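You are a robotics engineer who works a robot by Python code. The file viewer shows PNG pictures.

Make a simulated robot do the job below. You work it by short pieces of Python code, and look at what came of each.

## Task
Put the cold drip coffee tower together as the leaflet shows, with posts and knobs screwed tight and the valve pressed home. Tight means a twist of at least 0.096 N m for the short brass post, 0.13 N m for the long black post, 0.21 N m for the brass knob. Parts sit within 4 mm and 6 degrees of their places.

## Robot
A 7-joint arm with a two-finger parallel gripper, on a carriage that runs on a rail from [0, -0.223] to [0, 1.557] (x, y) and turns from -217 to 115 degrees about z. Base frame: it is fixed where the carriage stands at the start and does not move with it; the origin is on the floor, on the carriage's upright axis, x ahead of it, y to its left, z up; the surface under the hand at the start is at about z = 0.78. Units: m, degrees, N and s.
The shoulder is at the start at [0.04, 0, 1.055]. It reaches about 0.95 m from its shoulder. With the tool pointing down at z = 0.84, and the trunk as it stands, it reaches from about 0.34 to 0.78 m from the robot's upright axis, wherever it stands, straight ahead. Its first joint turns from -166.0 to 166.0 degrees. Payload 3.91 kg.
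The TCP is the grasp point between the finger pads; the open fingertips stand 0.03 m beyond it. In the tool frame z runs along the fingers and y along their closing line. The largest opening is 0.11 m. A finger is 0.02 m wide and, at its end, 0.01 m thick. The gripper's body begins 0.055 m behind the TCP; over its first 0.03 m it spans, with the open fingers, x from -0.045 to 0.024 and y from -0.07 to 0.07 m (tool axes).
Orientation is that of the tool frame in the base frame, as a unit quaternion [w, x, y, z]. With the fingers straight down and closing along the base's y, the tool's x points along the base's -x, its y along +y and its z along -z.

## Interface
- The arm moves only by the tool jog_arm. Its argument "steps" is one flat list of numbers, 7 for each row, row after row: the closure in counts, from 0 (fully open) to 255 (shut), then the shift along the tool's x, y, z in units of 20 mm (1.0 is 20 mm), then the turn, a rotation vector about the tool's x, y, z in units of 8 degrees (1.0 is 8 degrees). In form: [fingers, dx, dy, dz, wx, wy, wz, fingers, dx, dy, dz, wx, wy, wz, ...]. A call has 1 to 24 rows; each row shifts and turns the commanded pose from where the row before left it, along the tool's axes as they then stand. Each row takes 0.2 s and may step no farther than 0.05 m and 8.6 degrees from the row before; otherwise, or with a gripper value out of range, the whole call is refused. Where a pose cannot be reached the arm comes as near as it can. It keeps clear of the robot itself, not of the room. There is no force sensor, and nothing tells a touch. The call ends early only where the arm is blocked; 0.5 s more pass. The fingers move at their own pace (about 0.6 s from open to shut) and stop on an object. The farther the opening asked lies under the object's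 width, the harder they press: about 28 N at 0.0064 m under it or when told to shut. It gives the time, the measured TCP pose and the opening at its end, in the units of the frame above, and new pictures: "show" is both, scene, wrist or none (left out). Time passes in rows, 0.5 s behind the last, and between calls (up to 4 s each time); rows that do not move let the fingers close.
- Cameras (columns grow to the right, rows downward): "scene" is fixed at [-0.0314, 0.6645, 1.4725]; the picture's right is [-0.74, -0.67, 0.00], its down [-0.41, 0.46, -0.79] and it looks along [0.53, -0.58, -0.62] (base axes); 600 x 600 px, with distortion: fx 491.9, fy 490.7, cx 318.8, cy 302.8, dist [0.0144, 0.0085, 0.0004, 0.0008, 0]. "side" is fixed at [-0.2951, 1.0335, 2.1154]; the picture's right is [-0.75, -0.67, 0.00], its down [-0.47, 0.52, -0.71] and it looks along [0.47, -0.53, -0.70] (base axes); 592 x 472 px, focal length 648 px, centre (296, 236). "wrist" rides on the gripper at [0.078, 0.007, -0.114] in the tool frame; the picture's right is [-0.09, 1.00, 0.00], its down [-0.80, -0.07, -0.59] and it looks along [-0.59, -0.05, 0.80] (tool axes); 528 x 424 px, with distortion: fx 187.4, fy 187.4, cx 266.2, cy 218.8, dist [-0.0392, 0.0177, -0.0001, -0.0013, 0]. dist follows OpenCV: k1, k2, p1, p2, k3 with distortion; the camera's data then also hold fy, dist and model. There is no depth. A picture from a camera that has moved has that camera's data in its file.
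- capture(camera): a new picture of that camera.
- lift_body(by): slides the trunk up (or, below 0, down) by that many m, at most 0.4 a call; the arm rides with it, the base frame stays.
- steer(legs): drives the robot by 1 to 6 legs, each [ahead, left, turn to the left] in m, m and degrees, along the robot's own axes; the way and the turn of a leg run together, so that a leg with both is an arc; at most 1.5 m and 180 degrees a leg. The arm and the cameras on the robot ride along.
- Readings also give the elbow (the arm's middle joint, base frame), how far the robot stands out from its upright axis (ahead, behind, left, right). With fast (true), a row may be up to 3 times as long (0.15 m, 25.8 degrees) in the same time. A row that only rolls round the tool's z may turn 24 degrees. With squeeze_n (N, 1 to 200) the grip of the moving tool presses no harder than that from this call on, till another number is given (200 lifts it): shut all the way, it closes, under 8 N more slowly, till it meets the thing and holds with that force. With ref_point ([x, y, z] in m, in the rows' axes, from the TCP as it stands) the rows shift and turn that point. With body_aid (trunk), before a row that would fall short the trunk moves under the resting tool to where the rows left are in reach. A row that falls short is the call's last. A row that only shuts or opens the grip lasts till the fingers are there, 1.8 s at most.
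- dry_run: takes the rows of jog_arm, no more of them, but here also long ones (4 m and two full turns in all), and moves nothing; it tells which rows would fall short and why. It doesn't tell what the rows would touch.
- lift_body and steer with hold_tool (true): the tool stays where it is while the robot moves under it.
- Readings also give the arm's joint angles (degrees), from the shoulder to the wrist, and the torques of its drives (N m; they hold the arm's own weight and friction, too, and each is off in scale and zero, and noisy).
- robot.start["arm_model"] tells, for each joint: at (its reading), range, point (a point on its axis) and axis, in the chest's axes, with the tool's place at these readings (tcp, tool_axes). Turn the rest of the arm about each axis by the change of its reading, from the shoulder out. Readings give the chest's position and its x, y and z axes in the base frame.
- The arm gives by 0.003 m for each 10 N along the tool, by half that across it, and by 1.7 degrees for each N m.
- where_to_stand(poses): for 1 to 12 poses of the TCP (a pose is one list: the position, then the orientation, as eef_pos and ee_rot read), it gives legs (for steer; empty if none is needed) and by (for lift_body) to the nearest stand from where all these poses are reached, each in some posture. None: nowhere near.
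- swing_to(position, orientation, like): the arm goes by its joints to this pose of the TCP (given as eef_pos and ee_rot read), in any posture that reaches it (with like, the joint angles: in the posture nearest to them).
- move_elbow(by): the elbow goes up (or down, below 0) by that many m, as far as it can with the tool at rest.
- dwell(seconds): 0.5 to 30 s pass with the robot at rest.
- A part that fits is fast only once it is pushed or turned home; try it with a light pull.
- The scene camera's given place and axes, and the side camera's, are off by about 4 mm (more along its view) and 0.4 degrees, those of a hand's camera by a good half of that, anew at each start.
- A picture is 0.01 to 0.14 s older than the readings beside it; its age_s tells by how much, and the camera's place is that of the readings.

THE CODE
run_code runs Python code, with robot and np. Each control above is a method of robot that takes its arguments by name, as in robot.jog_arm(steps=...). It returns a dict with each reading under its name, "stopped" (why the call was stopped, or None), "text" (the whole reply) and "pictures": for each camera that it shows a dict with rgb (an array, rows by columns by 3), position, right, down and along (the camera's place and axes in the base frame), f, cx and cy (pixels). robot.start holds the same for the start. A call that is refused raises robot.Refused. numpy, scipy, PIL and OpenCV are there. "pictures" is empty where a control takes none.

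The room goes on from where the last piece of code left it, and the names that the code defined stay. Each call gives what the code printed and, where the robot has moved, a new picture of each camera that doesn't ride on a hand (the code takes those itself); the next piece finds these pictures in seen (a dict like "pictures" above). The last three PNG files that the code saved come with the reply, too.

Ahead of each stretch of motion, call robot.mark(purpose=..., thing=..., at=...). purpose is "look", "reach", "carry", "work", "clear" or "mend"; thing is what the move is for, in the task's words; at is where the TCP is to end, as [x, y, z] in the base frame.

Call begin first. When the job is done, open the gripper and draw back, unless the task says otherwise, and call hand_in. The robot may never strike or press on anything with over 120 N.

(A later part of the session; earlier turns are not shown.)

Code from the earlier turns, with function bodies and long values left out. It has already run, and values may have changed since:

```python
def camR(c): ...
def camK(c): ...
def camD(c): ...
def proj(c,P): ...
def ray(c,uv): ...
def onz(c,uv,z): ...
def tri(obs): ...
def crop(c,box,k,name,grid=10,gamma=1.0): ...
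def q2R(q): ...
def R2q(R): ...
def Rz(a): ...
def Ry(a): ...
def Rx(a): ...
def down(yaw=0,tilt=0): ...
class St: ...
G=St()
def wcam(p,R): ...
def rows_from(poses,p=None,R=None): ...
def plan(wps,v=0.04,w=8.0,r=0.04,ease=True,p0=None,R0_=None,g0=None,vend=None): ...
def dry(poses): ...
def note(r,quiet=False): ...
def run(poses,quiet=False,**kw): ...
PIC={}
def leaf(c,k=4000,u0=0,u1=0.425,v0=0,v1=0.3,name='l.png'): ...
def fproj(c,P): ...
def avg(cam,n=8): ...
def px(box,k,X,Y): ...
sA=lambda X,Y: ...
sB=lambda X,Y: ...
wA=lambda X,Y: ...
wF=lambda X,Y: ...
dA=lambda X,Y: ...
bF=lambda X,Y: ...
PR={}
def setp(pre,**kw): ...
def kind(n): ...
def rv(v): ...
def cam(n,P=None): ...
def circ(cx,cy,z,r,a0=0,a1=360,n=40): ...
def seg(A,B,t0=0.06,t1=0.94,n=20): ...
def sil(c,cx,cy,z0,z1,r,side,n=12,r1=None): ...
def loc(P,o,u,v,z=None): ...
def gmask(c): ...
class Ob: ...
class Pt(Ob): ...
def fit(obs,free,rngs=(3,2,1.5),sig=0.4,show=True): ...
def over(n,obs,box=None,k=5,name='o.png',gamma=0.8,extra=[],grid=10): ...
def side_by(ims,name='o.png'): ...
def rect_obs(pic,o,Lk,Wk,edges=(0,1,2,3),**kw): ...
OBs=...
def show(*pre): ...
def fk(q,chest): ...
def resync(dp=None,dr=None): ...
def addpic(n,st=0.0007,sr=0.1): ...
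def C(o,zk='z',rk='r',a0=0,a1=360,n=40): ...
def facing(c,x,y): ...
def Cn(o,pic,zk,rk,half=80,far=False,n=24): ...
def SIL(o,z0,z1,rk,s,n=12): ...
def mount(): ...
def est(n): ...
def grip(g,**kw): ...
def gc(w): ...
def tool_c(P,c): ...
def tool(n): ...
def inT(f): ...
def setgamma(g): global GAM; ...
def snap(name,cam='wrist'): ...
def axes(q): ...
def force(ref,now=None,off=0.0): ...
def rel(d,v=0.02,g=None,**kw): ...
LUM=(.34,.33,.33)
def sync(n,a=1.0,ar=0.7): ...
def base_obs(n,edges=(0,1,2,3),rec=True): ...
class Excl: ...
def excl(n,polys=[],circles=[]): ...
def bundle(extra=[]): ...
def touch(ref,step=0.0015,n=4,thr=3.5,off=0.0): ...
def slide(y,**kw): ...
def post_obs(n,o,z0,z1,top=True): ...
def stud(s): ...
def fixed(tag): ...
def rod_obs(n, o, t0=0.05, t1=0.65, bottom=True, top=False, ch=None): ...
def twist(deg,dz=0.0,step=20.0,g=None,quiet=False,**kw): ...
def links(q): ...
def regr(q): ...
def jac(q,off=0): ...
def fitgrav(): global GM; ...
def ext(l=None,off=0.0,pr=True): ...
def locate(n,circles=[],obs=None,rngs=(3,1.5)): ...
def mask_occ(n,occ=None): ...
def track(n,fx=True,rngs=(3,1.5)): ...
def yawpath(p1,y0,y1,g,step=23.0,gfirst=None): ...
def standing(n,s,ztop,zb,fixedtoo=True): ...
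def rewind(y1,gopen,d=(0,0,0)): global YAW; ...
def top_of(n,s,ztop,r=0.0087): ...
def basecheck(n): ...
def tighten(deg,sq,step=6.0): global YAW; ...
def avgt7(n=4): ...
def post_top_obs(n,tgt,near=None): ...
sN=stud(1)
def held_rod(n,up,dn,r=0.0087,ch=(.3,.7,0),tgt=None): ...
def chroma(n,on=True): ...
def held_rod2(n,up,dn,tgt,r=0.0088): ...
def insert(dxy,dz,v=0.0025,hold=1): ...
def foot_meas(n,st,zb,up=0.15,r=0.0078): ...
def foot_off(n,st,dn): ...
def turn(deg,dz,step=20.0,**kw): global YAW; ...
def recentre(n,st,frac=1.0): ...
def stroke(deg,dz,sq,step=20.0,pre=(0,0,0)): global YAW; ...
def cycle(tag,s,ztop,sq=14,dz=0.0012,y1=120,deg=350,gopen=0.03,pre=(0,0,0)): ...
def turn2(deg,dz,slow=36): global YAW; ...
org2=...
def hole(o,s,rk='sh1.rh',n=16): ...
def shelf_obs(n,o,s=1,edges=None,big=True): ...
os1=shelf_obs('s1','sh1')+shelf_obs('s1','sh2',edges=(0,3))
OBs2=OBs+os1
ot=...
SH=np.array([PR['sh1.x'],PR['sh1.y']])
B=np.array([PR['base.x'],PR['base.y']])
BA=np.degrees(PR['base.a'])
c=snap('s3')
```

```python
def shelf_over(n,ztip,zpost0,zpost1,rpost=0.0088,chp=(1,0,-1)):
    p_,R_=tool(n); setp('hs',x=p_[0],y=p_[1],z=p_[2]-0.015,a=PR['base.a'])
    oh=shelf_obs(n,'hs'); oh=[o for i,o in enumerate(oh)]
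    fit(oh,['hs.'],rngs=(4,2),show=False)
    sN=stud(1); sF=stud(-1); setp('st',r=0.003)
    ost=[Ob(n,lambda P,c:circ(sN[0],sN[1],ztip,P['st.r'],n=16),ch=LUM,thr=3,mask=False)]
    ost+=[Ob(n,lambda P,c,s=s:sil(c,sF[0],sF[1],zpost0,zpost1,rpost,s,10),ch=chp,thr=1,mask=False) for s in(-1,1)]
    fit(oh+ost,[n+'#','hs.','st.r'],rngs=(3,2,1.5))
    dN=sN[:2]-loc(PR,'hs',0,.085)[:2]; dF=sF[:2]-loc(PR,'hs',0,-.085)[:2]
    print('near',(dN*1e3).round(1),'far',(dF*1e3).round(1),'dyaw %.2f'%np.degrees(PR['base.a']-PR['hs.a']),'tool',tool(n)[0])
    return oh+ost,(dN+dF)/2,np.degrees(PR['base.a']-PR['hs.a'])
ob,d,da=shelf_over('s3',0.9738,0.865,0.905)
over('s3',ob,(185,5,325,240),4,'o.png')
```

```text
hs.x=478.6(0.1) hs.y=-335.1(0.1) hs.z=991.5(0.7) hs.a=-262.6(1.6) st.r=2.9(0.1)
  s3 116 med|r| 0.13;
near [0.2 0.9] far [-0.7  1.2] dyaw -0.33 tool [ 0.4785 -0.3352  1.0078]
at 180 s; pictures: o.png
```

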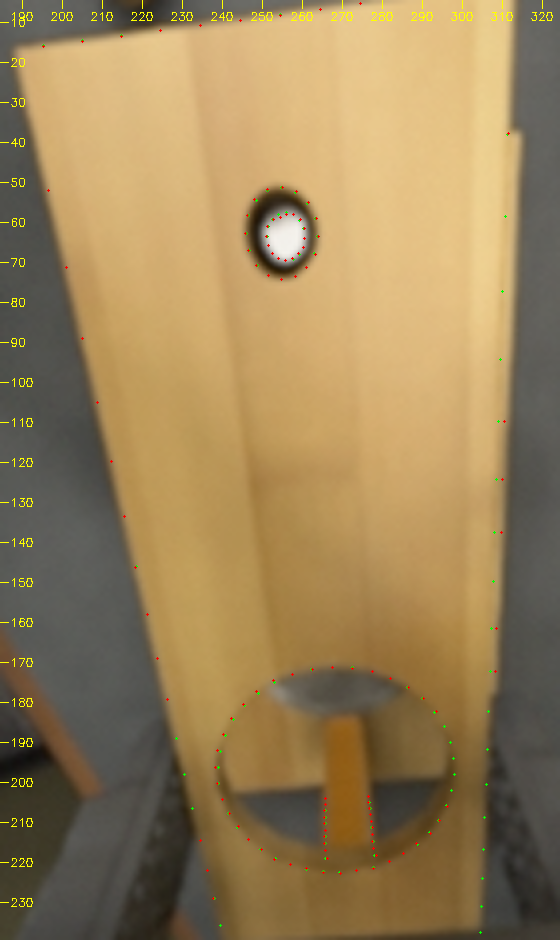

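```python
G0=G.R.copy(); p1=G.p+[d[0],d[1],0]; R1=Rz(da)@G.R
run([(p1,R1,255)]+[(p1+[0,0,-.0025*(k+1)],R1,255) for k in range(5)]); Fz=ext(off=.02)[0][2]
snap('s4'); crop(PIC['s4'],(185,5,325,240),3,'o.png',20)
if Fz<2:
    run(plan([(G.p+[0,0,-0.0165],None)],v=0.006)); ext(off=.02); snap('s5')
    side_by([crop(PIC[n],(185,5,325,240),3,None,20) for n in('s4','s5')])
```

```text
t 181.7 p [ 0.4767 -0.3359  0.994 ] err mm [-1.3 -2.8  0.5] rot err [-0.34 -0.12 -0.14] w 0.0593 stop None
   q [34.8, 60.8, -44.1, 47.1, 37.7, 82.3, 39.9] tau [-0.4, -35.73, -5.07, -7.6, -0.07, 0.1, -0.05] xy [-0.0043, 0.2036, -0.0] chest z 1.0532
   Fext [-0.2 -0.4 -1.5] t7 0.019 d [ 0.32 -1.64  0.64 -0.11  0.01 -0.01]
t 182.6 p [ 0.4759 -0.3346  0.9813] err mm [-2.1 -1.5  4.3] rot err [-0.43 -0.19  0.02] w 0.0593 stop None
   q [34.4, 61.1, -43.7, 49.2, 37.8, 80.2, 39.2] tau [-0.11, -30.14, -4.1, -6.19, -0.17, 0.1, -0.02] xy [-0.0043, 0.2036, -0.0] chest z 1.0533
   Fext [-0.2 -0.   5.6] t7 0.049 d [ 0.61  3.49  1.74  1.37 -0.09 -0.01]
at 183 s; pictures: scene, side, o.png
```

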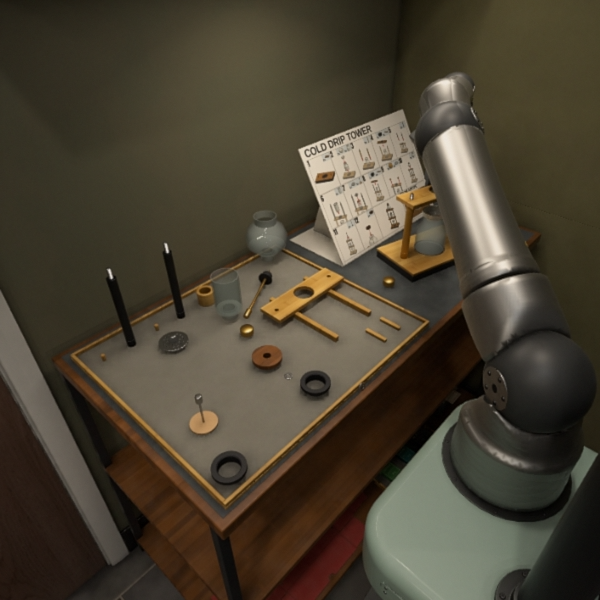

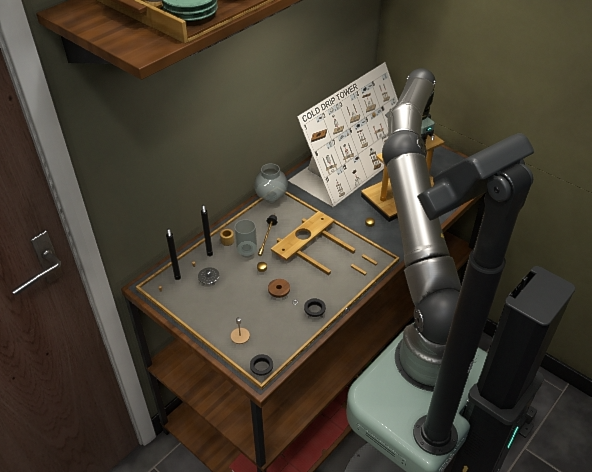

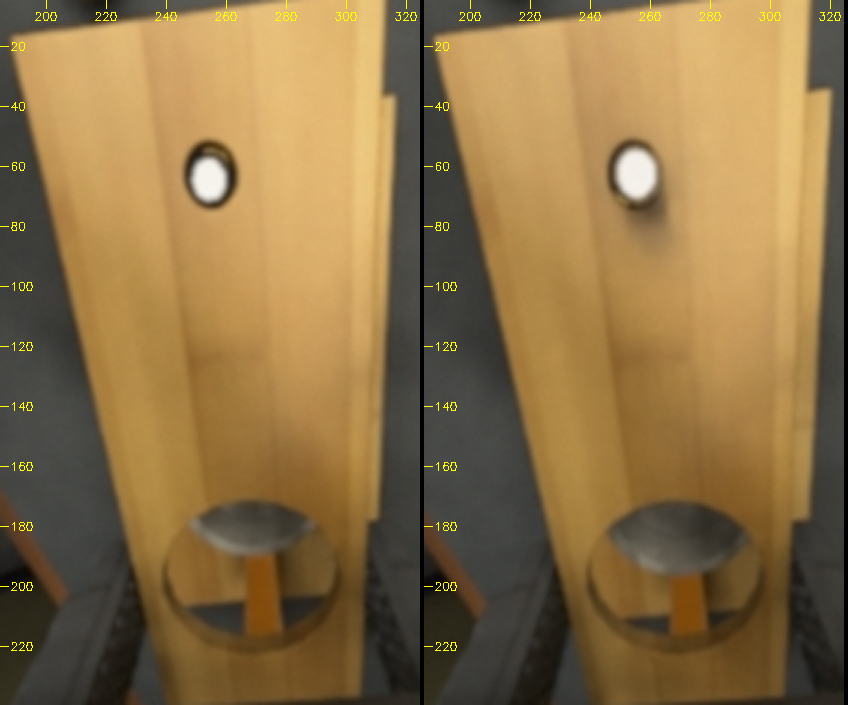

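```python
robot.mark(purpose='clear',thing='shelf',at=[B[0],B[1],1.04])
grip(gc(0.076),quiet=True); run(plan([(G.p+[0,0.004,0.062],None)],v=0.04)); snap('s6')
setp('rg1',zf=0.798,rs=0.0225,zb=0.788)
orf=[Ob(n,Cn('rg1',n,'zf','r',half=50,n=14),ch=LUM,thr=.5) for n in('f1','S1','D1')]; fit(orf,['rg1.zf'],rngs=(2,1.5))
ex=[circ(PR['rg1.x'],PR['rg1.y'],z,r,n=30) for z,r in((.788,.0225),(PR['rg1.z'],.028))]
side_by([over('f1',orf,(105,140,185,210),9,None,0.5,ex),over('S1',orf,(295,365,335,402),14,None,0.5,ex),crop(PIC['s6'],(170,0,370,250),3,None,20)])
```

```text
t 184.5 p [ 0.4776 -0.3296  1.0401] err mm [-0.4 -0.5  1.1] rot err [-0.34 -0.12  0.02] w 0.0762 stop None
   q [35.5, 58.3, -43.9, 43.9, 36.2, 86.9, 41.3] tau [-0.01, -34.59, -4.73, -8.16, -0.17, 0.16, -0.05] xy [-0.0043, 0.2036, -0.0] chest z 1.0532
rg1.zf=795.5(0.2)
  D1 12 med|r| 0.06;  S1 12 med|r| 0.23;  f1 14 med|r| 0.12;
at 184 s; pictures: scene, side, o.png
```

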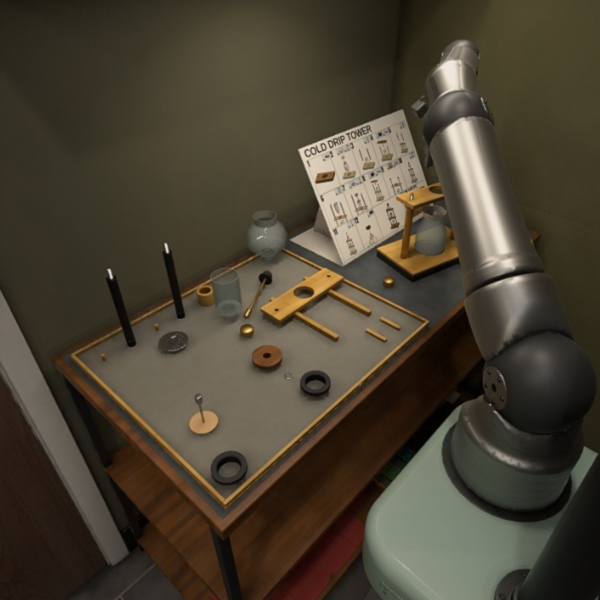

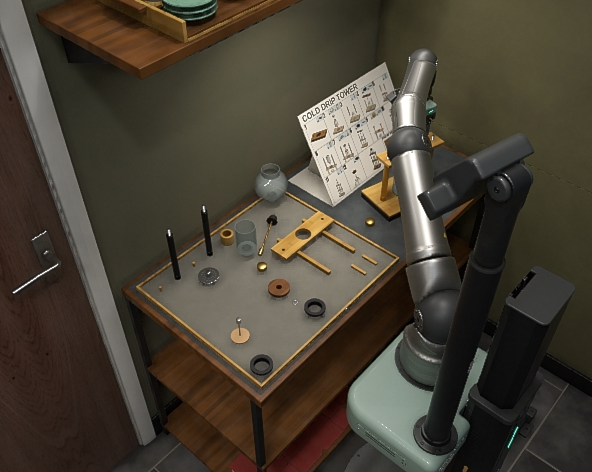

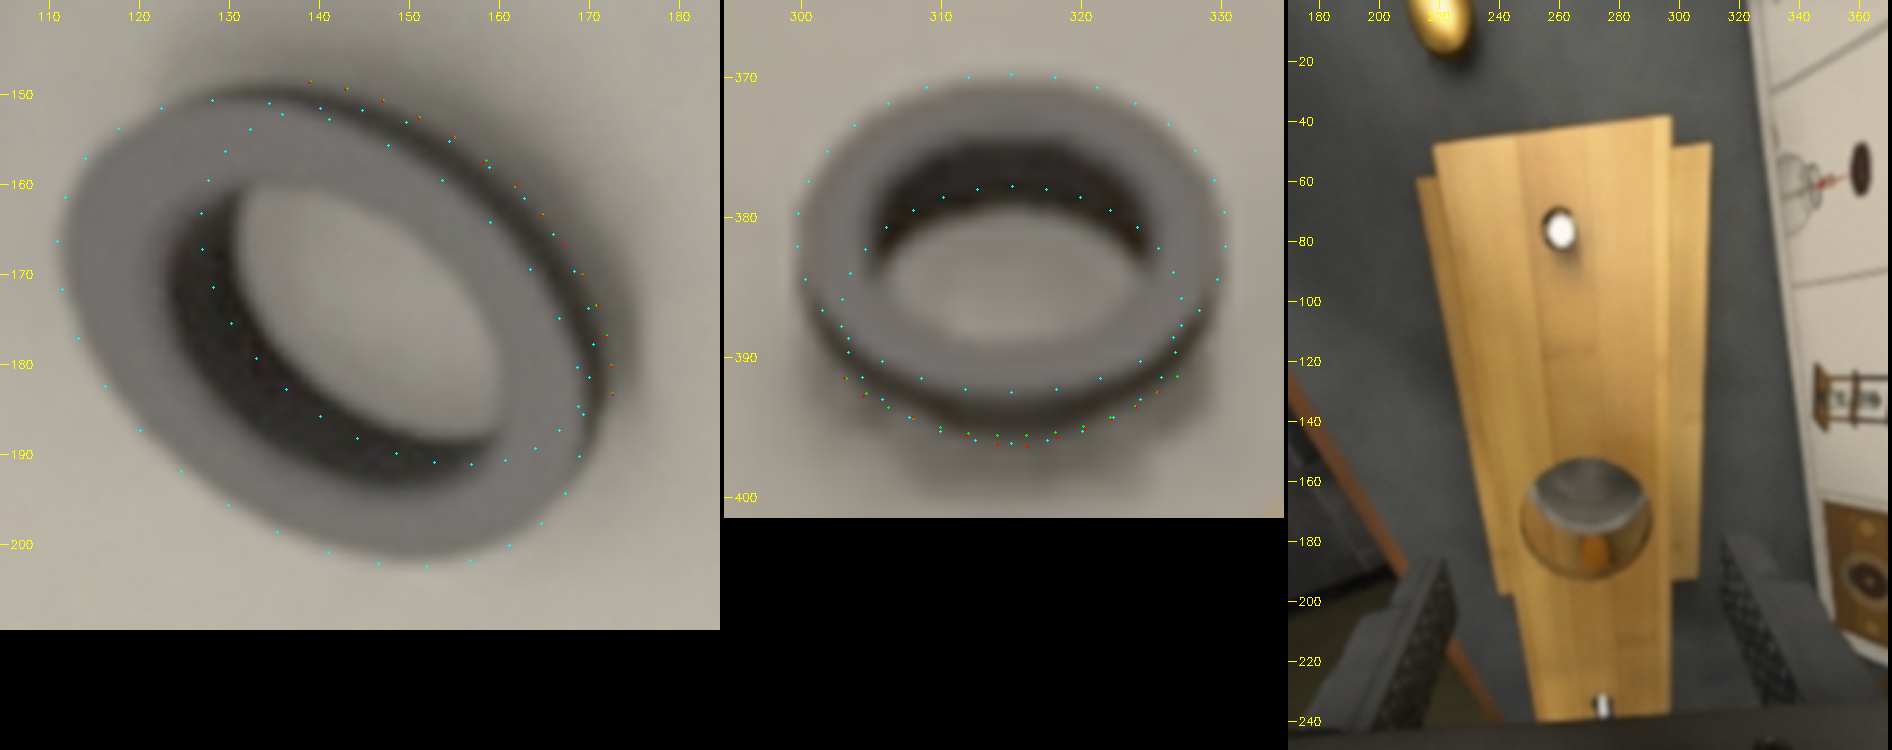

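```python
setp('m',x=B[0],y=B[1],z=0.9645,a=PR['base.a'])
om=shelf_obs('s6','m'); fit(om,['m.'],rngs=(4,2),show=False)
obb=[Ob('s6',lambda P,c,s=s:seg(loc(P,'base',s*.07,.11),loc(P,'base',s*.07,-.10)),ch=(1,0,-1),thr=1) for s in(1,)]+[Ob('s6',lambda P,c:seg(loc(P,'base',-.07,.11),loc(P,'base',-.07,-.10)),ch=(1,0,-1),thr=1),
     Ob('s6',lambda P,c:seg(loc(P,'base',.055,.115),loc(P,'base',.068,.115),0,1,4),ch=(1,0,-1),thr=1),Ob('s6',lambda P,c:seg(loc(P,'base',.055,-.115),loc(P,'base',.068,-.115),0,1,4),ch=(1,0,-1),thr=1)]
fixed('s6'); oS=rect_obs('Ss6','m','sh1.L','sh1.W',edges=(0,3),ch=LUM,thr=1)
for n in('Ss6',): excl(n,polys=[[(436,150),(470,150),(470,260),(455,260)]])
fit(om+obb+oS,['m.','s6#'],rngs=(2,1.5)); print(tool('s6')[0],est('s6')[0])
sync('s6',a=0.8,ar=0.5)
RG=np.array([PR['rg1.x'],PR['rg1.y']]); robot.mark(purpose='reach',thing='black ring',at=[RG[0],RG[1],0.829])
run(plan([([0.47,-0.18,1.045],down(-90)),([RG[0]+.005,RG[1]-0.03,0.93],down(-40),gc(0.074)),([RG[0],RG[1],0.862],down(-35))],v=0.048,r=0.05))
c=snap('r1'); crop(c,(0,0,528,260),3,'w.png',20,0.8)
```

```text
m.x=477.7(0.2) m.y=-333.4(0.3) m.z=964.0(0.2) m.a=-267.2(1.8)
  Ss6 27 med|r| 0.14;  s6 154 med|r| 0.10;
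[ 0.4782 -0.3291  1.0404] [ 0.4777 -0.3298  1.0399]
sync dp [ 0.1 -0.1  1.4] dr [-0.21 -0.11  0.04]
t 188.2 p [0.3826 0.2031 0.8592] err mm [-1.3 -2.2 -2.8] rot err [-0.03 -0.11 -0.28] w 0.0744 stop None
   q [-22.1, 25.0, -24.6, 136.9, 27.4, 22.3, 9.1] tau [0.03, -17.27, -1.3, -4.97, 0.0, 0.08, -0.1] xy [-0.0043, 0.2036, -0.0] chest z 1.0536
at 188 s; pictures: scene, side, w.png
```

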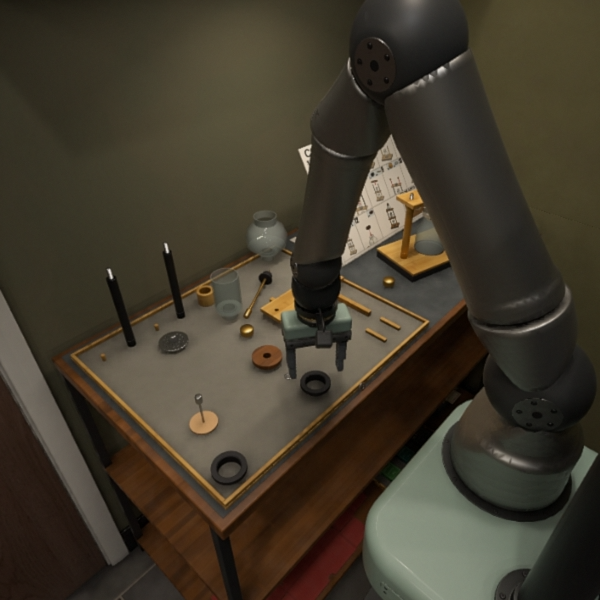

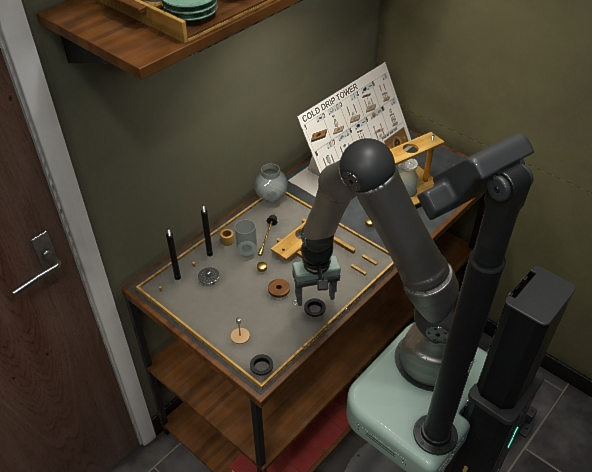

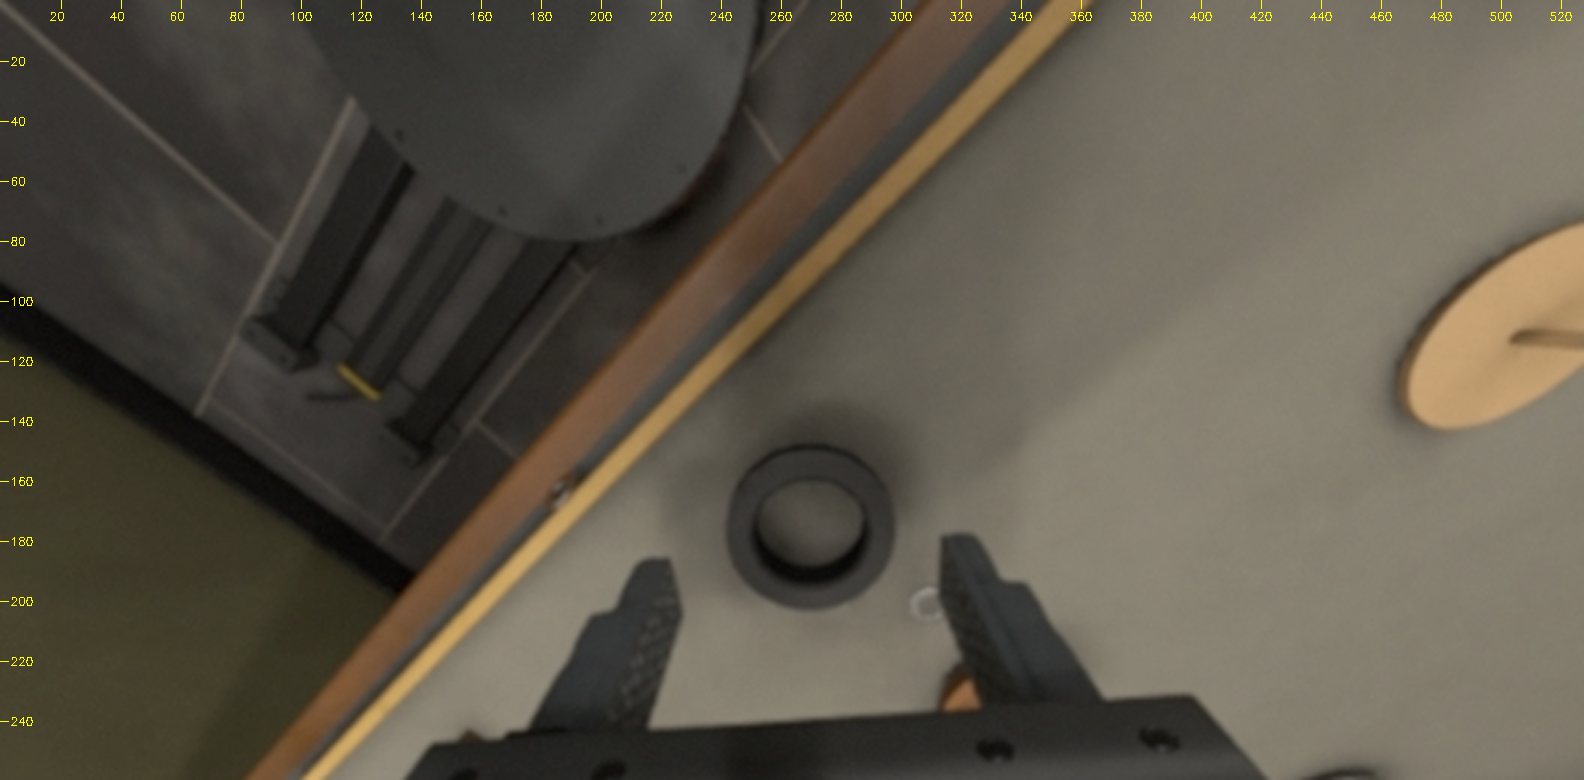

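```python
def ring_obs(n,o,mask=True): return [Ob(n,Cn(o,n,'z','r',far=True,half=100),ch=LUM,thr=.8,mask=mask),Ob(n,Cn(o,n,'z','ri',half=70,n=14),ch=LUM,thr=.8,mask=mask)]
orr=ring_obs('r1','rg1')+[Ob('r1',Cn('fil','r1','z','r',far=True,half=130),ch=(1,0,0),thr=2)]
fit(orr,['r1#'],rngs=(3,1.5)); print(tool('r1')[0],est('r1')[0]); sync('r1')
run(plan([([RG[0],RG[1],0.8285],down(-35),gc(0.068))],v=0.02),quiet=True)
grip(255,squeeze_n=14); snap('r2'); assert 0.05<G.last['width']<0.058
M=np.array([PR['m.x'],PR['m.y']]); robot.mark(purpose='carry',thing='black ring',at=[M[0],M[1],0.997])
run(plan([([RG[0],RG[1],0.89],None),([0.45,-0.12,1.04],down(-70)),([M[0],M[1],1.045],down(-90+BA)),([M[0],M[1],1.014],None)],v=0.045,r=0.04))
c=snap('r3'); side_by([crop(PIC['r2'],(200,130,340,250),5,None,20,0.6),crop(c,(170,0,370,250),4,None,20,0.7)])
```

```text
r1 50 med|r| 0.14;
[0.3823 0.2048 0.8607] [0.3826 0.2033 0.8596]
sync dp [-1.6 -0.6 -1.3] dr [-0.08  0.08 -0.29]
t 190.3 p [0.3844 0.2037 0.8278] err mm [ 0.5 -1.6 -0.7] rot err [-0.03 -0.11  0.34] w 0.0553 stop None
   q [-16.8, 29.9, -18.6, 136.5, 31.8, 17.4, 4.6] tau [-0.81, -18.99, -1.32, -3.74, -0.14, 0.1, -0.09] xy [-0.0043, 0.2036, -0.0] chest z 1.0536
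t 194.3 p [ 0.4789 -0.3344  1.0135] err mm [ 1.2 -1.  -0.5] rot err [0.   0.   0.01] w 0.0553 stop None
   q [35.7, 60.6, -44.3, 43.8, 37.6, 85.6, 40.6] tau [-0.68, -34.87, -5.45, -7.53, -0.25, 0.09, -0.09] xy [-0.0043, 0.2036, -0.0] chest z 1.0535
at 194 s; pictures: scene, side, o.png
```

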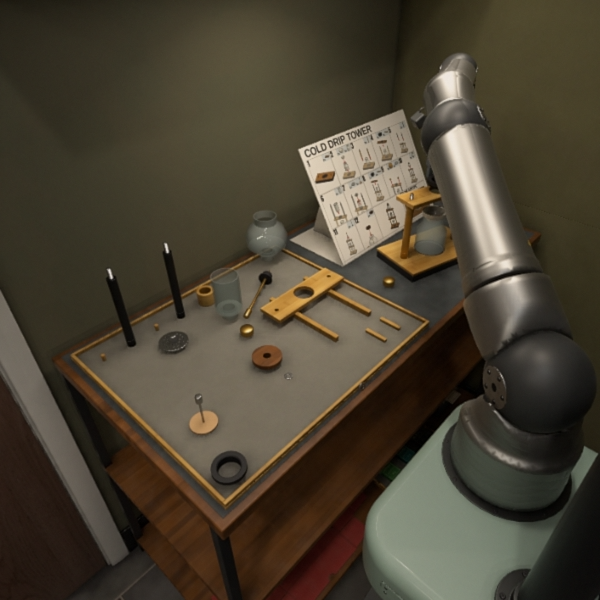

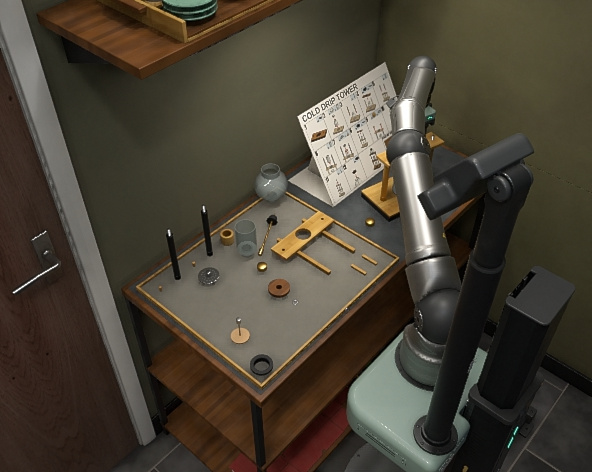

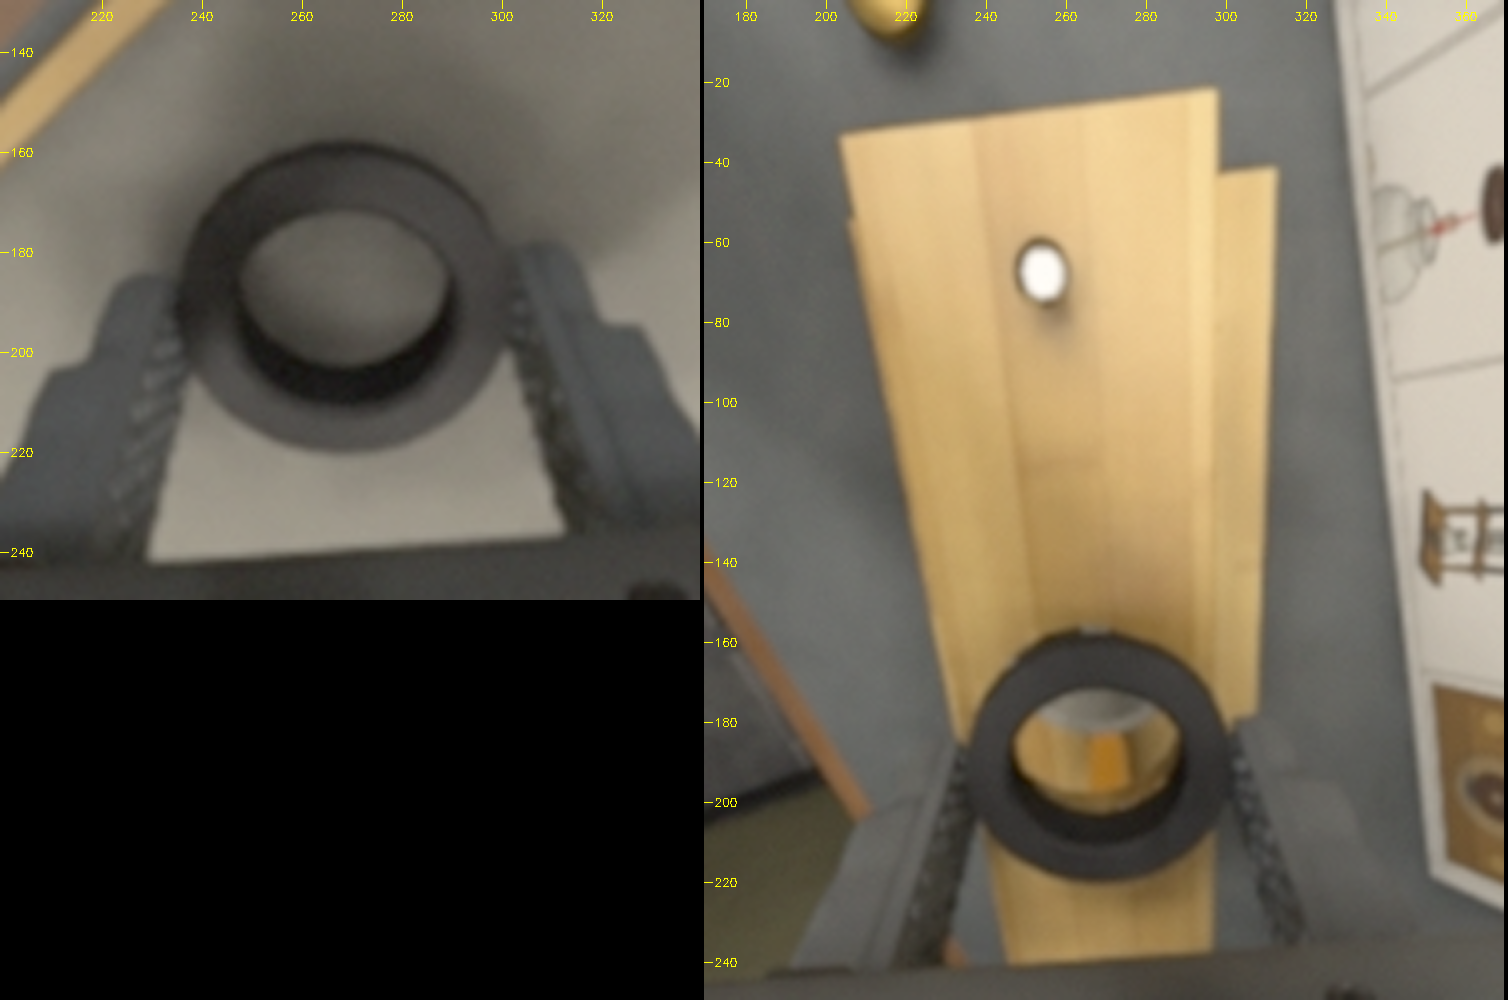

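```python
def loc_shelf(n,o='m',circles=[],edges=(0,1,3),stud_z=0.9738):
    excl(n,circles=circles); ob=rect_obs(n,o,'sh1.L','sh1.W',edges=edges,ch=LUM,thr=1.5)
    if stud_z: ob+=[Ob(n,lambda P,c:circ(*stud(1)[:2],stud_z,0.003,n=16),ch=LUM,thr=3)]
    fit(ob,[n+'#'],rngs=(3,1.5),show=False); p_,R_=tool(n); r=np.concatenate([x.res(PR,cam(n)) for x in ob]); print(n,'tool',p_,'tilt',np.degrees(R_[:2,2]).round(2),'est',est(n)[0],'n',len(r),'med %.2f'%np.median(np.abs(r))); return ob
ob=loc_shelf('r3',circles=[(268,188,38)]); p_,R_=tool('r3')
setp('h',x=p_[0],y=p_[1],z=p_[2]-0.0247,r=PR['rg1.r'],ri=PR['rg1.ri'])
oh=[Ob('r3',Cn('h','r3','z','r',far=True,half=65),ch=LUM,thr=.8,mask=False),Ob('r3',Cn('h','r3','z','ri',half=70,n=14),ch=LUM,thr=.8,mask=False)]
fit(oh,['h.x','h.y'],rngs=(3,1.5)); d=M-[PR['h.x'],PR['h.y']]; print('to hole',d*1e3,'ring in tool',R_.T@([PR['h.x'],PR['h.y'],PR['h.z']]-p_)*1e3)
over('r3',ob+oh,(195,15,320,235),4,'o.png')
```

```text
r3 tool [ 0.4806 -0.3342  1.0144] tilt [0.03 0.08] est [ 0.4795 -0.3345  1.0138] n 55 med 0.30
h.x=480.7(0.1) h.y=-333.9(0.1)
  r3 36 med|r| 0.15;
to hole [-2.9898  0.5332] ring in tool [ 0.2921 -0.0194 24.7004]
at 194 s; pictures: o.png
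```

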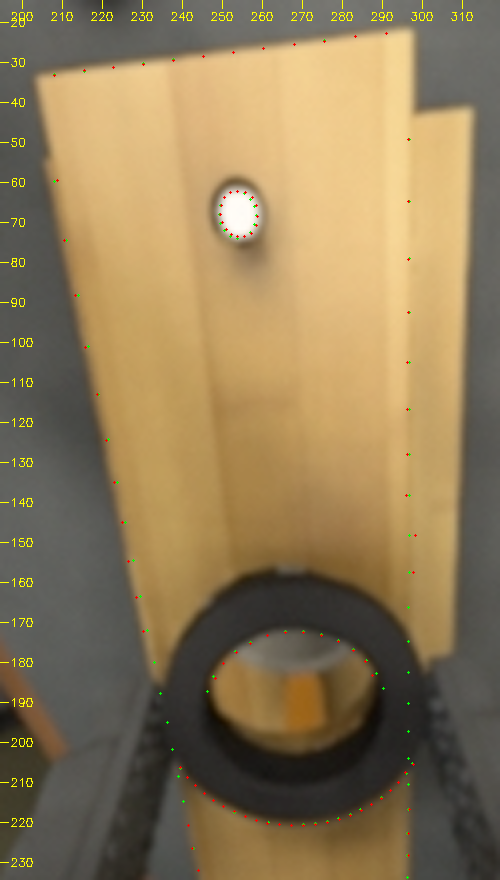

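```python
excl('r3',polys=[[(285,38),(320,38),(320,182),(285,182)],[(198,50),(214,50),(220,80),(204,80)]])
ob=loc_shelf('r3'); fit(oh,['h.x','h.y'],rngs=(2,1.5),show=False); d=M-[PR['h.x'],PR['h.y']]; print('to hole',d*1e3)
side_by([over('r3',ob+oh,(195,15,320,235),4,None,extra=[circ(M[0],M[1],.964,PR['sh1.r'],n=40)]),over('s6',om,(205,30,320,240),4,None)])
```

```text
r3 tool [ 0.4805 -0.3342  1.0141] tilt [0.01 0.09] est [ 0.4795 -0.3345  1.0138] n 42 med 0.18
to hole [-2.945   0.3002]
at 194 s; pictures: o.png
```

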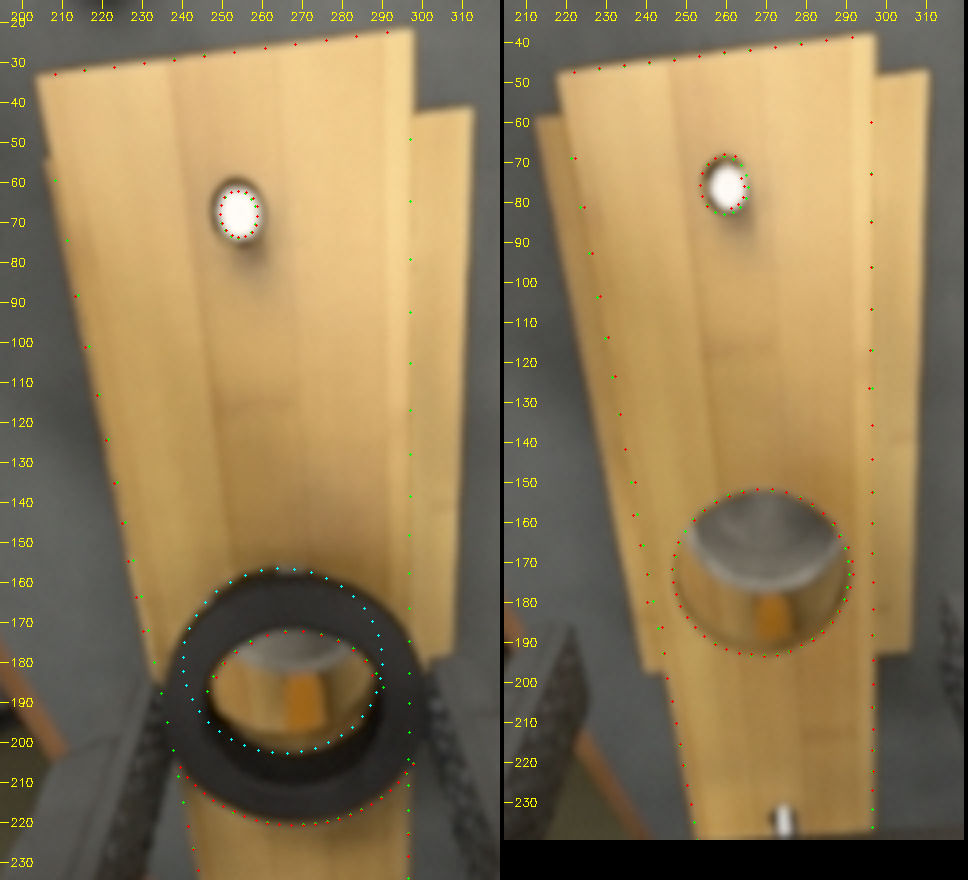

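```python
def ring_off(n,o,dn=0.0247,stud_z=0.9738):
    c=cam(n); e=fproj(c,seg(loc(PR,o,.03,.095),loc(PR,o,.03,0),0,1,2))
    excl(n,polys=[[e[0]+[-12,0],e[0]+[12,0],e[1]+[12,0],e[1]+[-12,0]]] if o=='m' else [])
    ob=loc_shelf(n,o,circles=[(268,188,38)],stud_z=stud_z); p_,R_=tool(n); setp('h',x=p_[0],y=p_[1],z=p_[2]-dn,r=PR['rg1.r'],ri=PR['rg1.ri'])
    oh=[Ob(n,Cn('h',n,'z','r',far=True,half=65),ch=LUM,thr=.8,mask=False),Ob(n,Cn('h',n,'z','ri',half=70,n=14),ch=LUM,thr=.8,mask=False)]
    fit(oh,['h.x','h.y'],rngs=(3,1.5),show=False); d=np.array([PR[o+'.x']-PR['h.x'],PR[o+'.y']-PR['h.y']]); print('to hole',(d*1e3).round(1),'ring top z %.4f'%PR['h.z']); return d
run(plan([(G.p+[-.0027,.0003,-.007],None)],v=0.005),quiet=True); snap('r4'); d=ring_off('r4','m')
insert(d*(np.linalg.norm(d)>0.0003),0.006,v=0.0012,hold=0); Fz=ext(off=.04)[0][2]; snap('r5'); d=ring_off('r5','m')
if Fz<2:
    run(plan([(G.p+[0,0,-0.0065],None)],v=0.003)); ext(off=.04); snap('r6'); ring_off('r6','m')
    crop(PIC['r6'],(200,130,340,250),5,'o.png',20,0.6)
```

```text
r4 tool [ 0.4791 -0.3333  1.0083] tilt [-0.    0.05] est [ 0.4774 -0.3339  1.0077] n 42 med 0.16
to hole [-1.4 -0.4] ring top z 0.9836
t 196.5 p [ 0.4749 -0.3333  1.0036] err mm [1.3 0.2 2.6] rot err [0.   0.   0.01] w 0.0553 stop None
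   q [35.0, 60.3, -44.2, 46.6, 37.5, 83.5, 39.6] tau [-0.8, -30.45, -3.9, -6.48, -0.03, 0.21, -0.15] xy [-0.0043, 0.2036, -0.0] chest z 1.0536
   Fext [-0.5 -0.6  4.9] t7 -0.081 d [-0.08  3.14  1.73  1.07  0.05  0.09]
r5 tool [ 0.4771 -0.3327  1.0046] tilt [-0.07  0.04] est [ 0.4754 -0.3338  1.0037] n 31 med 0.06
to hole [ 0.6 -1. ] ring top z 0.9799
at 197 s; pictures: scene, side
```

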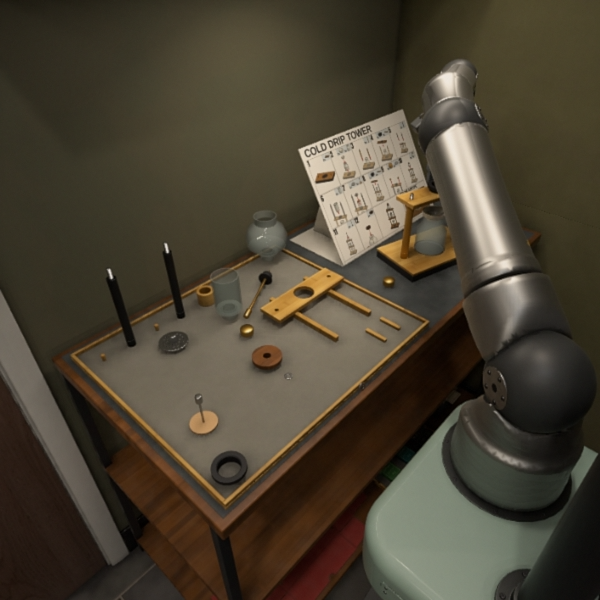

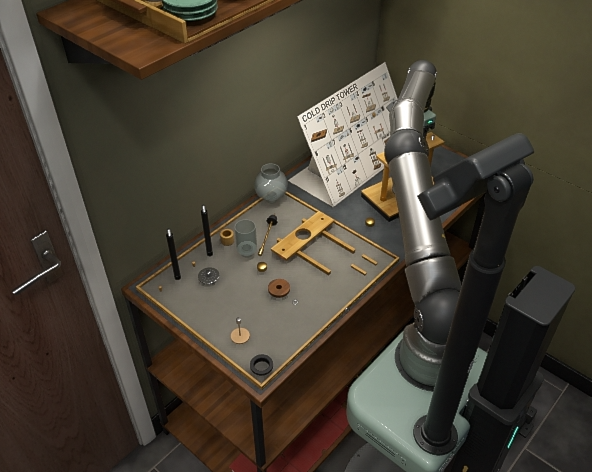

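```python
p1=G.p+[0,0,.0018]; p2=p1+[.0006,-.0011,0]
run([(p1,G.R.copy(),255),(p2,G.R.copy(),255),(p2,G.R.copy(),255)]+[(p2+[0,0,-.001*k],G.R.copy(),255) for k in(1,2,3)]); Fz=ext(off=.04)[0][2]; snap('r5b'); d=ring_off('r5b','m')
if Fz<2:
    run(plan([(G.p+[0,0,-0.0068],None)],v=0.003)); ext(off=.04); snap('r6'); ring_off('r6','m')
crop(PIC['r6' if Fz<2 else 'r5b'],(200,130,340,250),5,'o.png',20,0.6)
```

```text
t 198.0 p [ 0.4757 -0.335   1.    ] err mm [ 1.5 -0.4  0.2] rot err [0.   0.   0.01] w 0.0553 stop None
   q [35.1, 60.6, -44.1, 46.5, 37.6, 83.3, 39.7] tau [-0.8, -34.19, -5.08, -7.44, -0.07, 0.11, -0.08] xy [-0.0043, 0.2036, -0.0] chest z 1.0535
   Fext [-0.3 -0.2  0.1] t7 -0.011 d [-0.08 -0.24  0.56  0.06  0.01 -0.01]
r5b tool [ 0.4779 -0.3334  0.9997] tilt [-0.06  0.21] est [ 0.4765 -0.3344  0.9997] n 41 med 0.20
to hole [-0.3 -0.4] ring top z 0.9750
t 198.8 p [ 0.4775 -0.335   0.996 ] err mm [ 3.3 -0.4  3. ] rot err [-0.09 -0.07  0.01] w 0.0553 stop None
   q [35.0, 60.8, -43.9, 46.8, 37.6, 82.7, 39.6] tau [-0.29, -28.56, -3.82, -5.88, -0.05, 0.04, -0.06] xy [-0.0043, 0.2036, -0.0] chest z 1.0536
   Fext [-0.6  0.2  7.5] t7 0.009 d [ 0.43  4.99  1.82  1.7   0.03 -0.08]
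r6 tool [ 0.4788 -0.3333  0.9972] tilt [-0.07 -0.05] est [ 0.478  -0.3347  0.9962] n 39 med 0.10
to hole [-1.1 -0.2] ring top z 0.9725
at 199 s; pictures: scene, side, o.png
```

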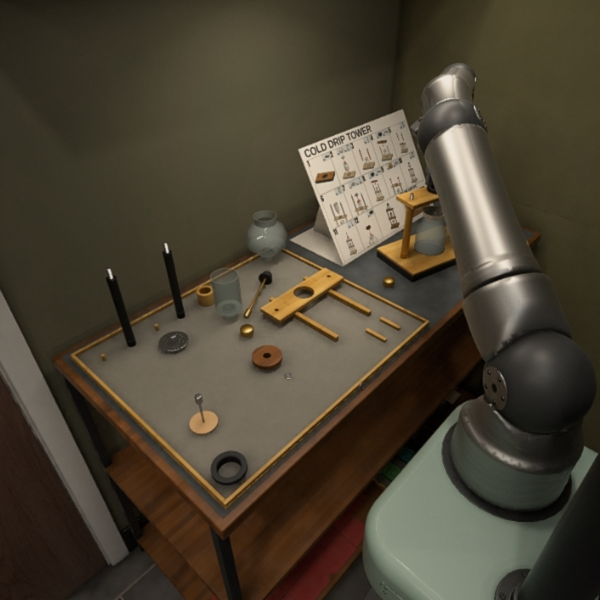

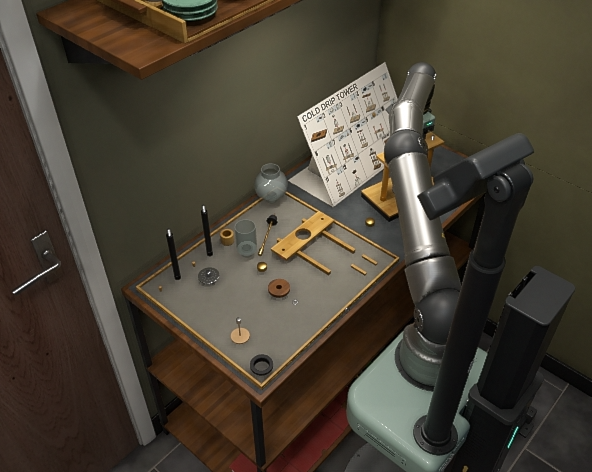

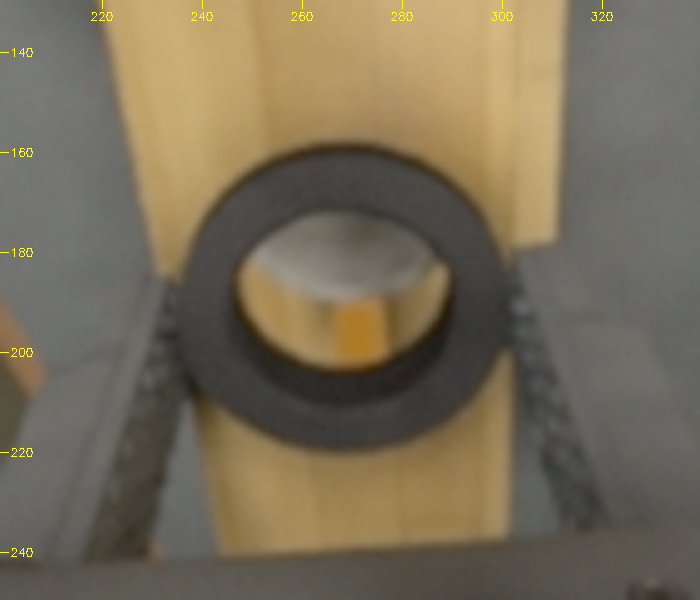

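```python
robot.mark(purpose='clear',thing='black ring',at=[M[0],M[1],1.05])
sync('r6',a=0.0,ar=0.5); resync((3.5,0.5,1.0))
grip(gc(0.07),quiet=True)
pK=np.array([PR['K2.x'],PR['K2.y']]); robot.mark(purpose='reach',thing='long black post',at=[pK[0],pK[1],0.94])
run(plan([(G.p+[0,0,0.06],down(-98)),([0.56,0.0,1.07],down(-10),gc(0.05)),([0.70,pK[1]-0.01,1.06],down(85),gc(0.036)),([pK[0],pK[1],1.015],down(90))],v=0.045,w=8.4,r=0.03))
c=snap('k1'); fixed('k1'); basecheck('k1')
side_by([crop(c,(200,0,400,250),4,None,20,0.8),crop(PIC['Sk1'],(370,165,490,290),8,None,10,0.8)])
```

```text
sync dp [4.6 1.3 4.2] dr [-0.05  0.07  0.05]
t 206.2 p [0.7348 0.3668 1.0138] err mm [-4.3 -0.3 -1.2] rot err [ 0.08 -0.24  0.  ] w 0.0363 stop None
   q [-14.9, 61.4, -6.0, 32.4, 5.3, 86.1, -78.4] tau [-0.98, -35.47, -0.36, -9.05, -0.07, 0.07, -0.01] xy [-0.0043, 0.2036, -0.0] chest z 1.0536
k1 base 478.0 -333.3 -15.42
at 206 s; pictures: scene, side, o.png
```

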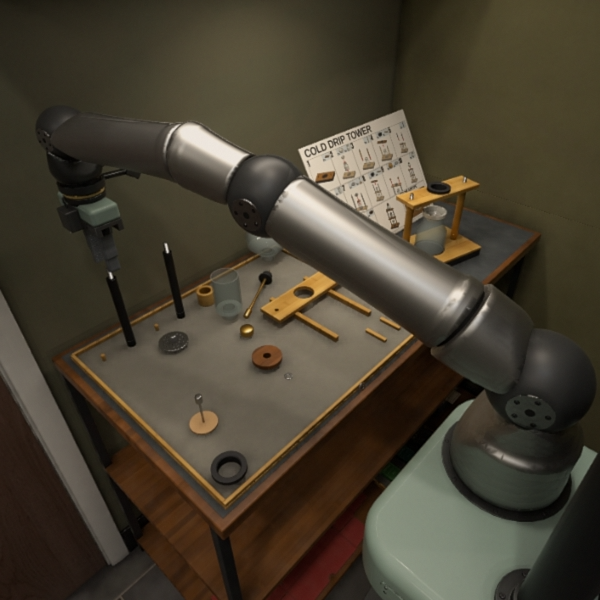

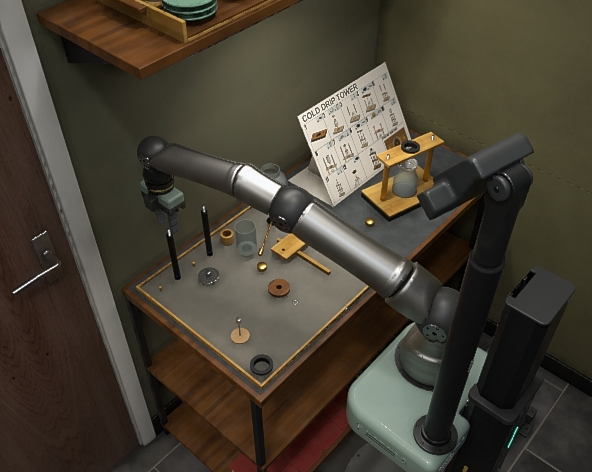

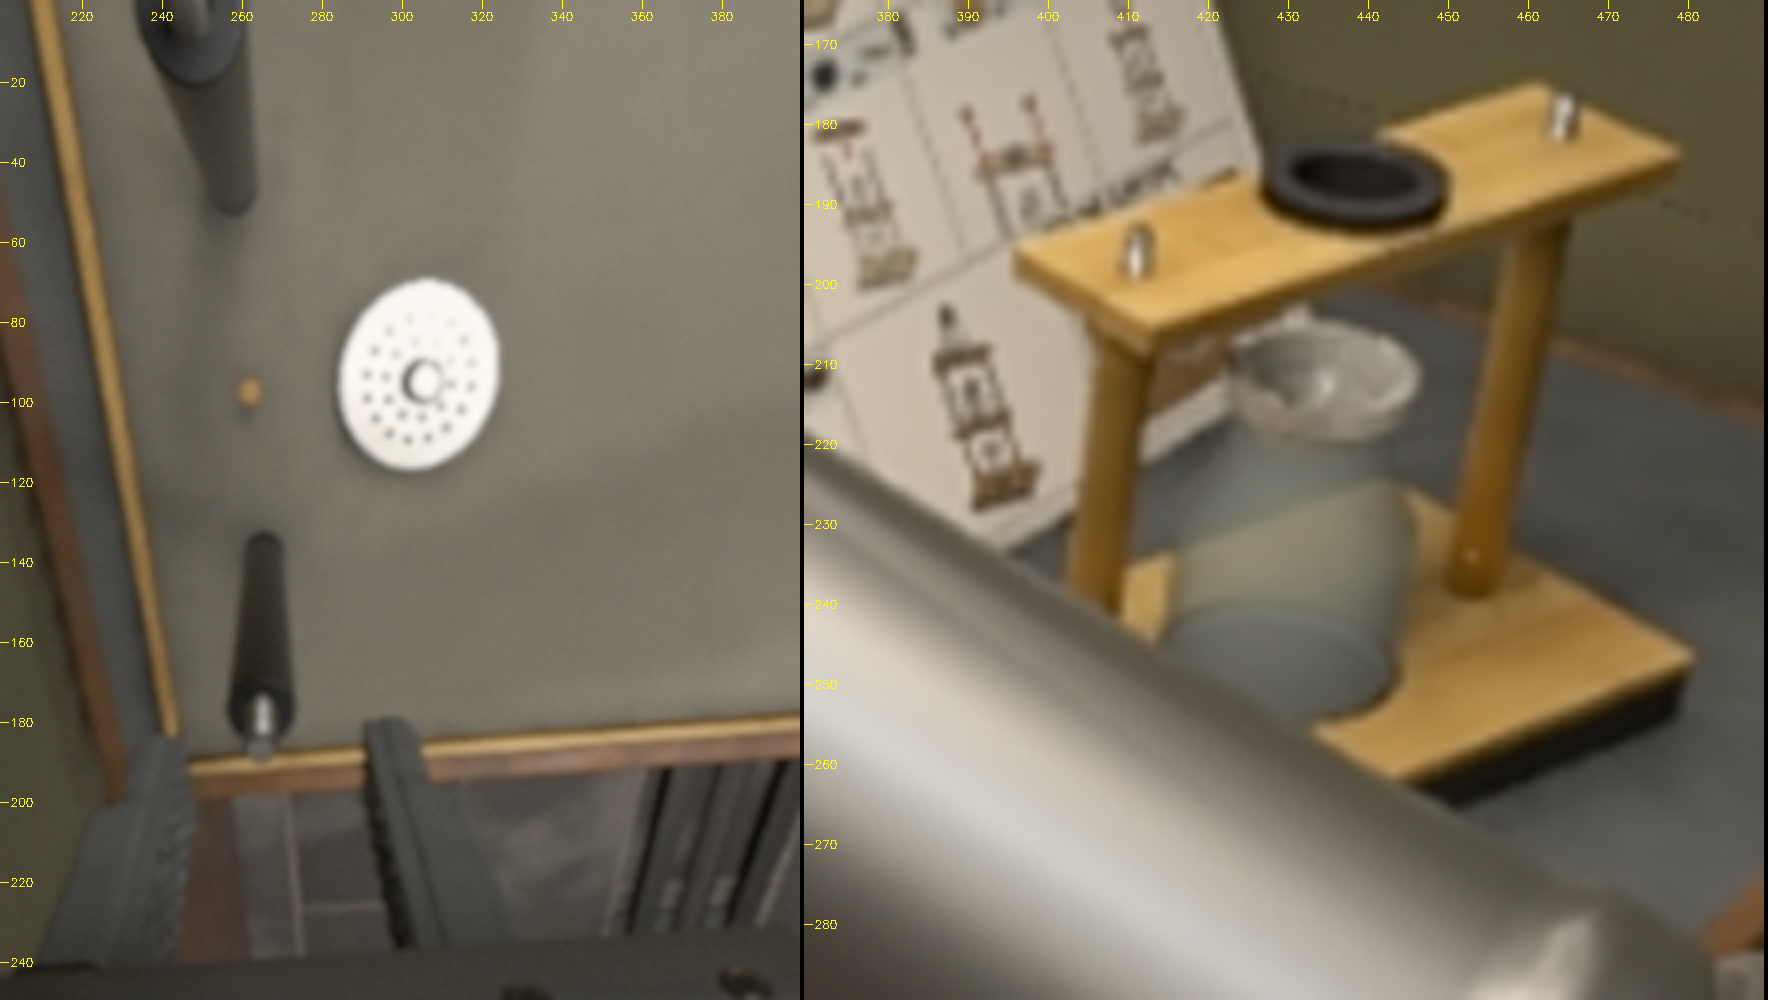

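```python
def pick_post_view(n,tgt,other=None):
    ob=post_top_obs(n,tgt)+[Ob(n,Cn('dsc',n,'z','r',far=True,half=90),ch=LUM,thr=1),Ob(n,Cn(tgt,n,'zb','r',half=60,n=10),ch=LUM,thr=.8)]
    if other: ob+=[Ob(n,Cn(other,n,'z','r',half=70),ch=LUM,thr=.5)]
    fit(ob,[n+'#'],rngs=(3,2,1.5)); print(tool(n)[0],est(n)[0]); return ob
ob=pick_post_view('k1','K2','K1'); sync('k1',ar=0.6)
run(plan([([pK[0],pK[1],0.99],down(90)),([pK[0],pK[1],0.94],down(90),gc(0.03))],v=0.03),quiet=True)
def post_between(n,tgt):
    ob2=post_obs(n,tgt,0.80,0.93,top=False)+[Ob(n,C(tgt,'z','r',facing(cam(n),PR[tgt+'.x'],PR[tgt+'.y'])+k*118-25,facing(cam(n),PR[tgt+'.x'],PR[tgt+'.y'])+k*118+25,6),thr=.5,mask=False) for k in(-1,1)]+[Ob(n,Cn('dsc',n,'z','r',far=True,half=90),ch=LUM,thr=1)]
    fit(ob2,[n+'#'],rngs=(2,1.5)); p_,R_=tool(n); d=np.array([PR[tgt+'.x'],PR[tgt+'.y']])-p_[:2]; print(p_,np.degrees(R_[:2,2]).round(2),'to post',(d*1e3).round(1)); return ob2,d
snap('k2'); ob2,d=post_between('k2','K2'); over('k2',ob2,(225,95,345,245),5,'o.png',0.6)
```

```text
k1 88 med|r| 0.11;
[0.7357 0.3668 1.0135] [0.7357 0.3676 1.0132]
sync dp [-3.4 -0.3 -1.5] dr [-0.05 -0.11  0.02]

  k2 74 med|r| 0.10;
[0.7389 0.3679 0.9418] [ 0.08 -0.14] to post [ 0.2 -0.7]
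at 208 s; pictures: scene, side, o.png
```

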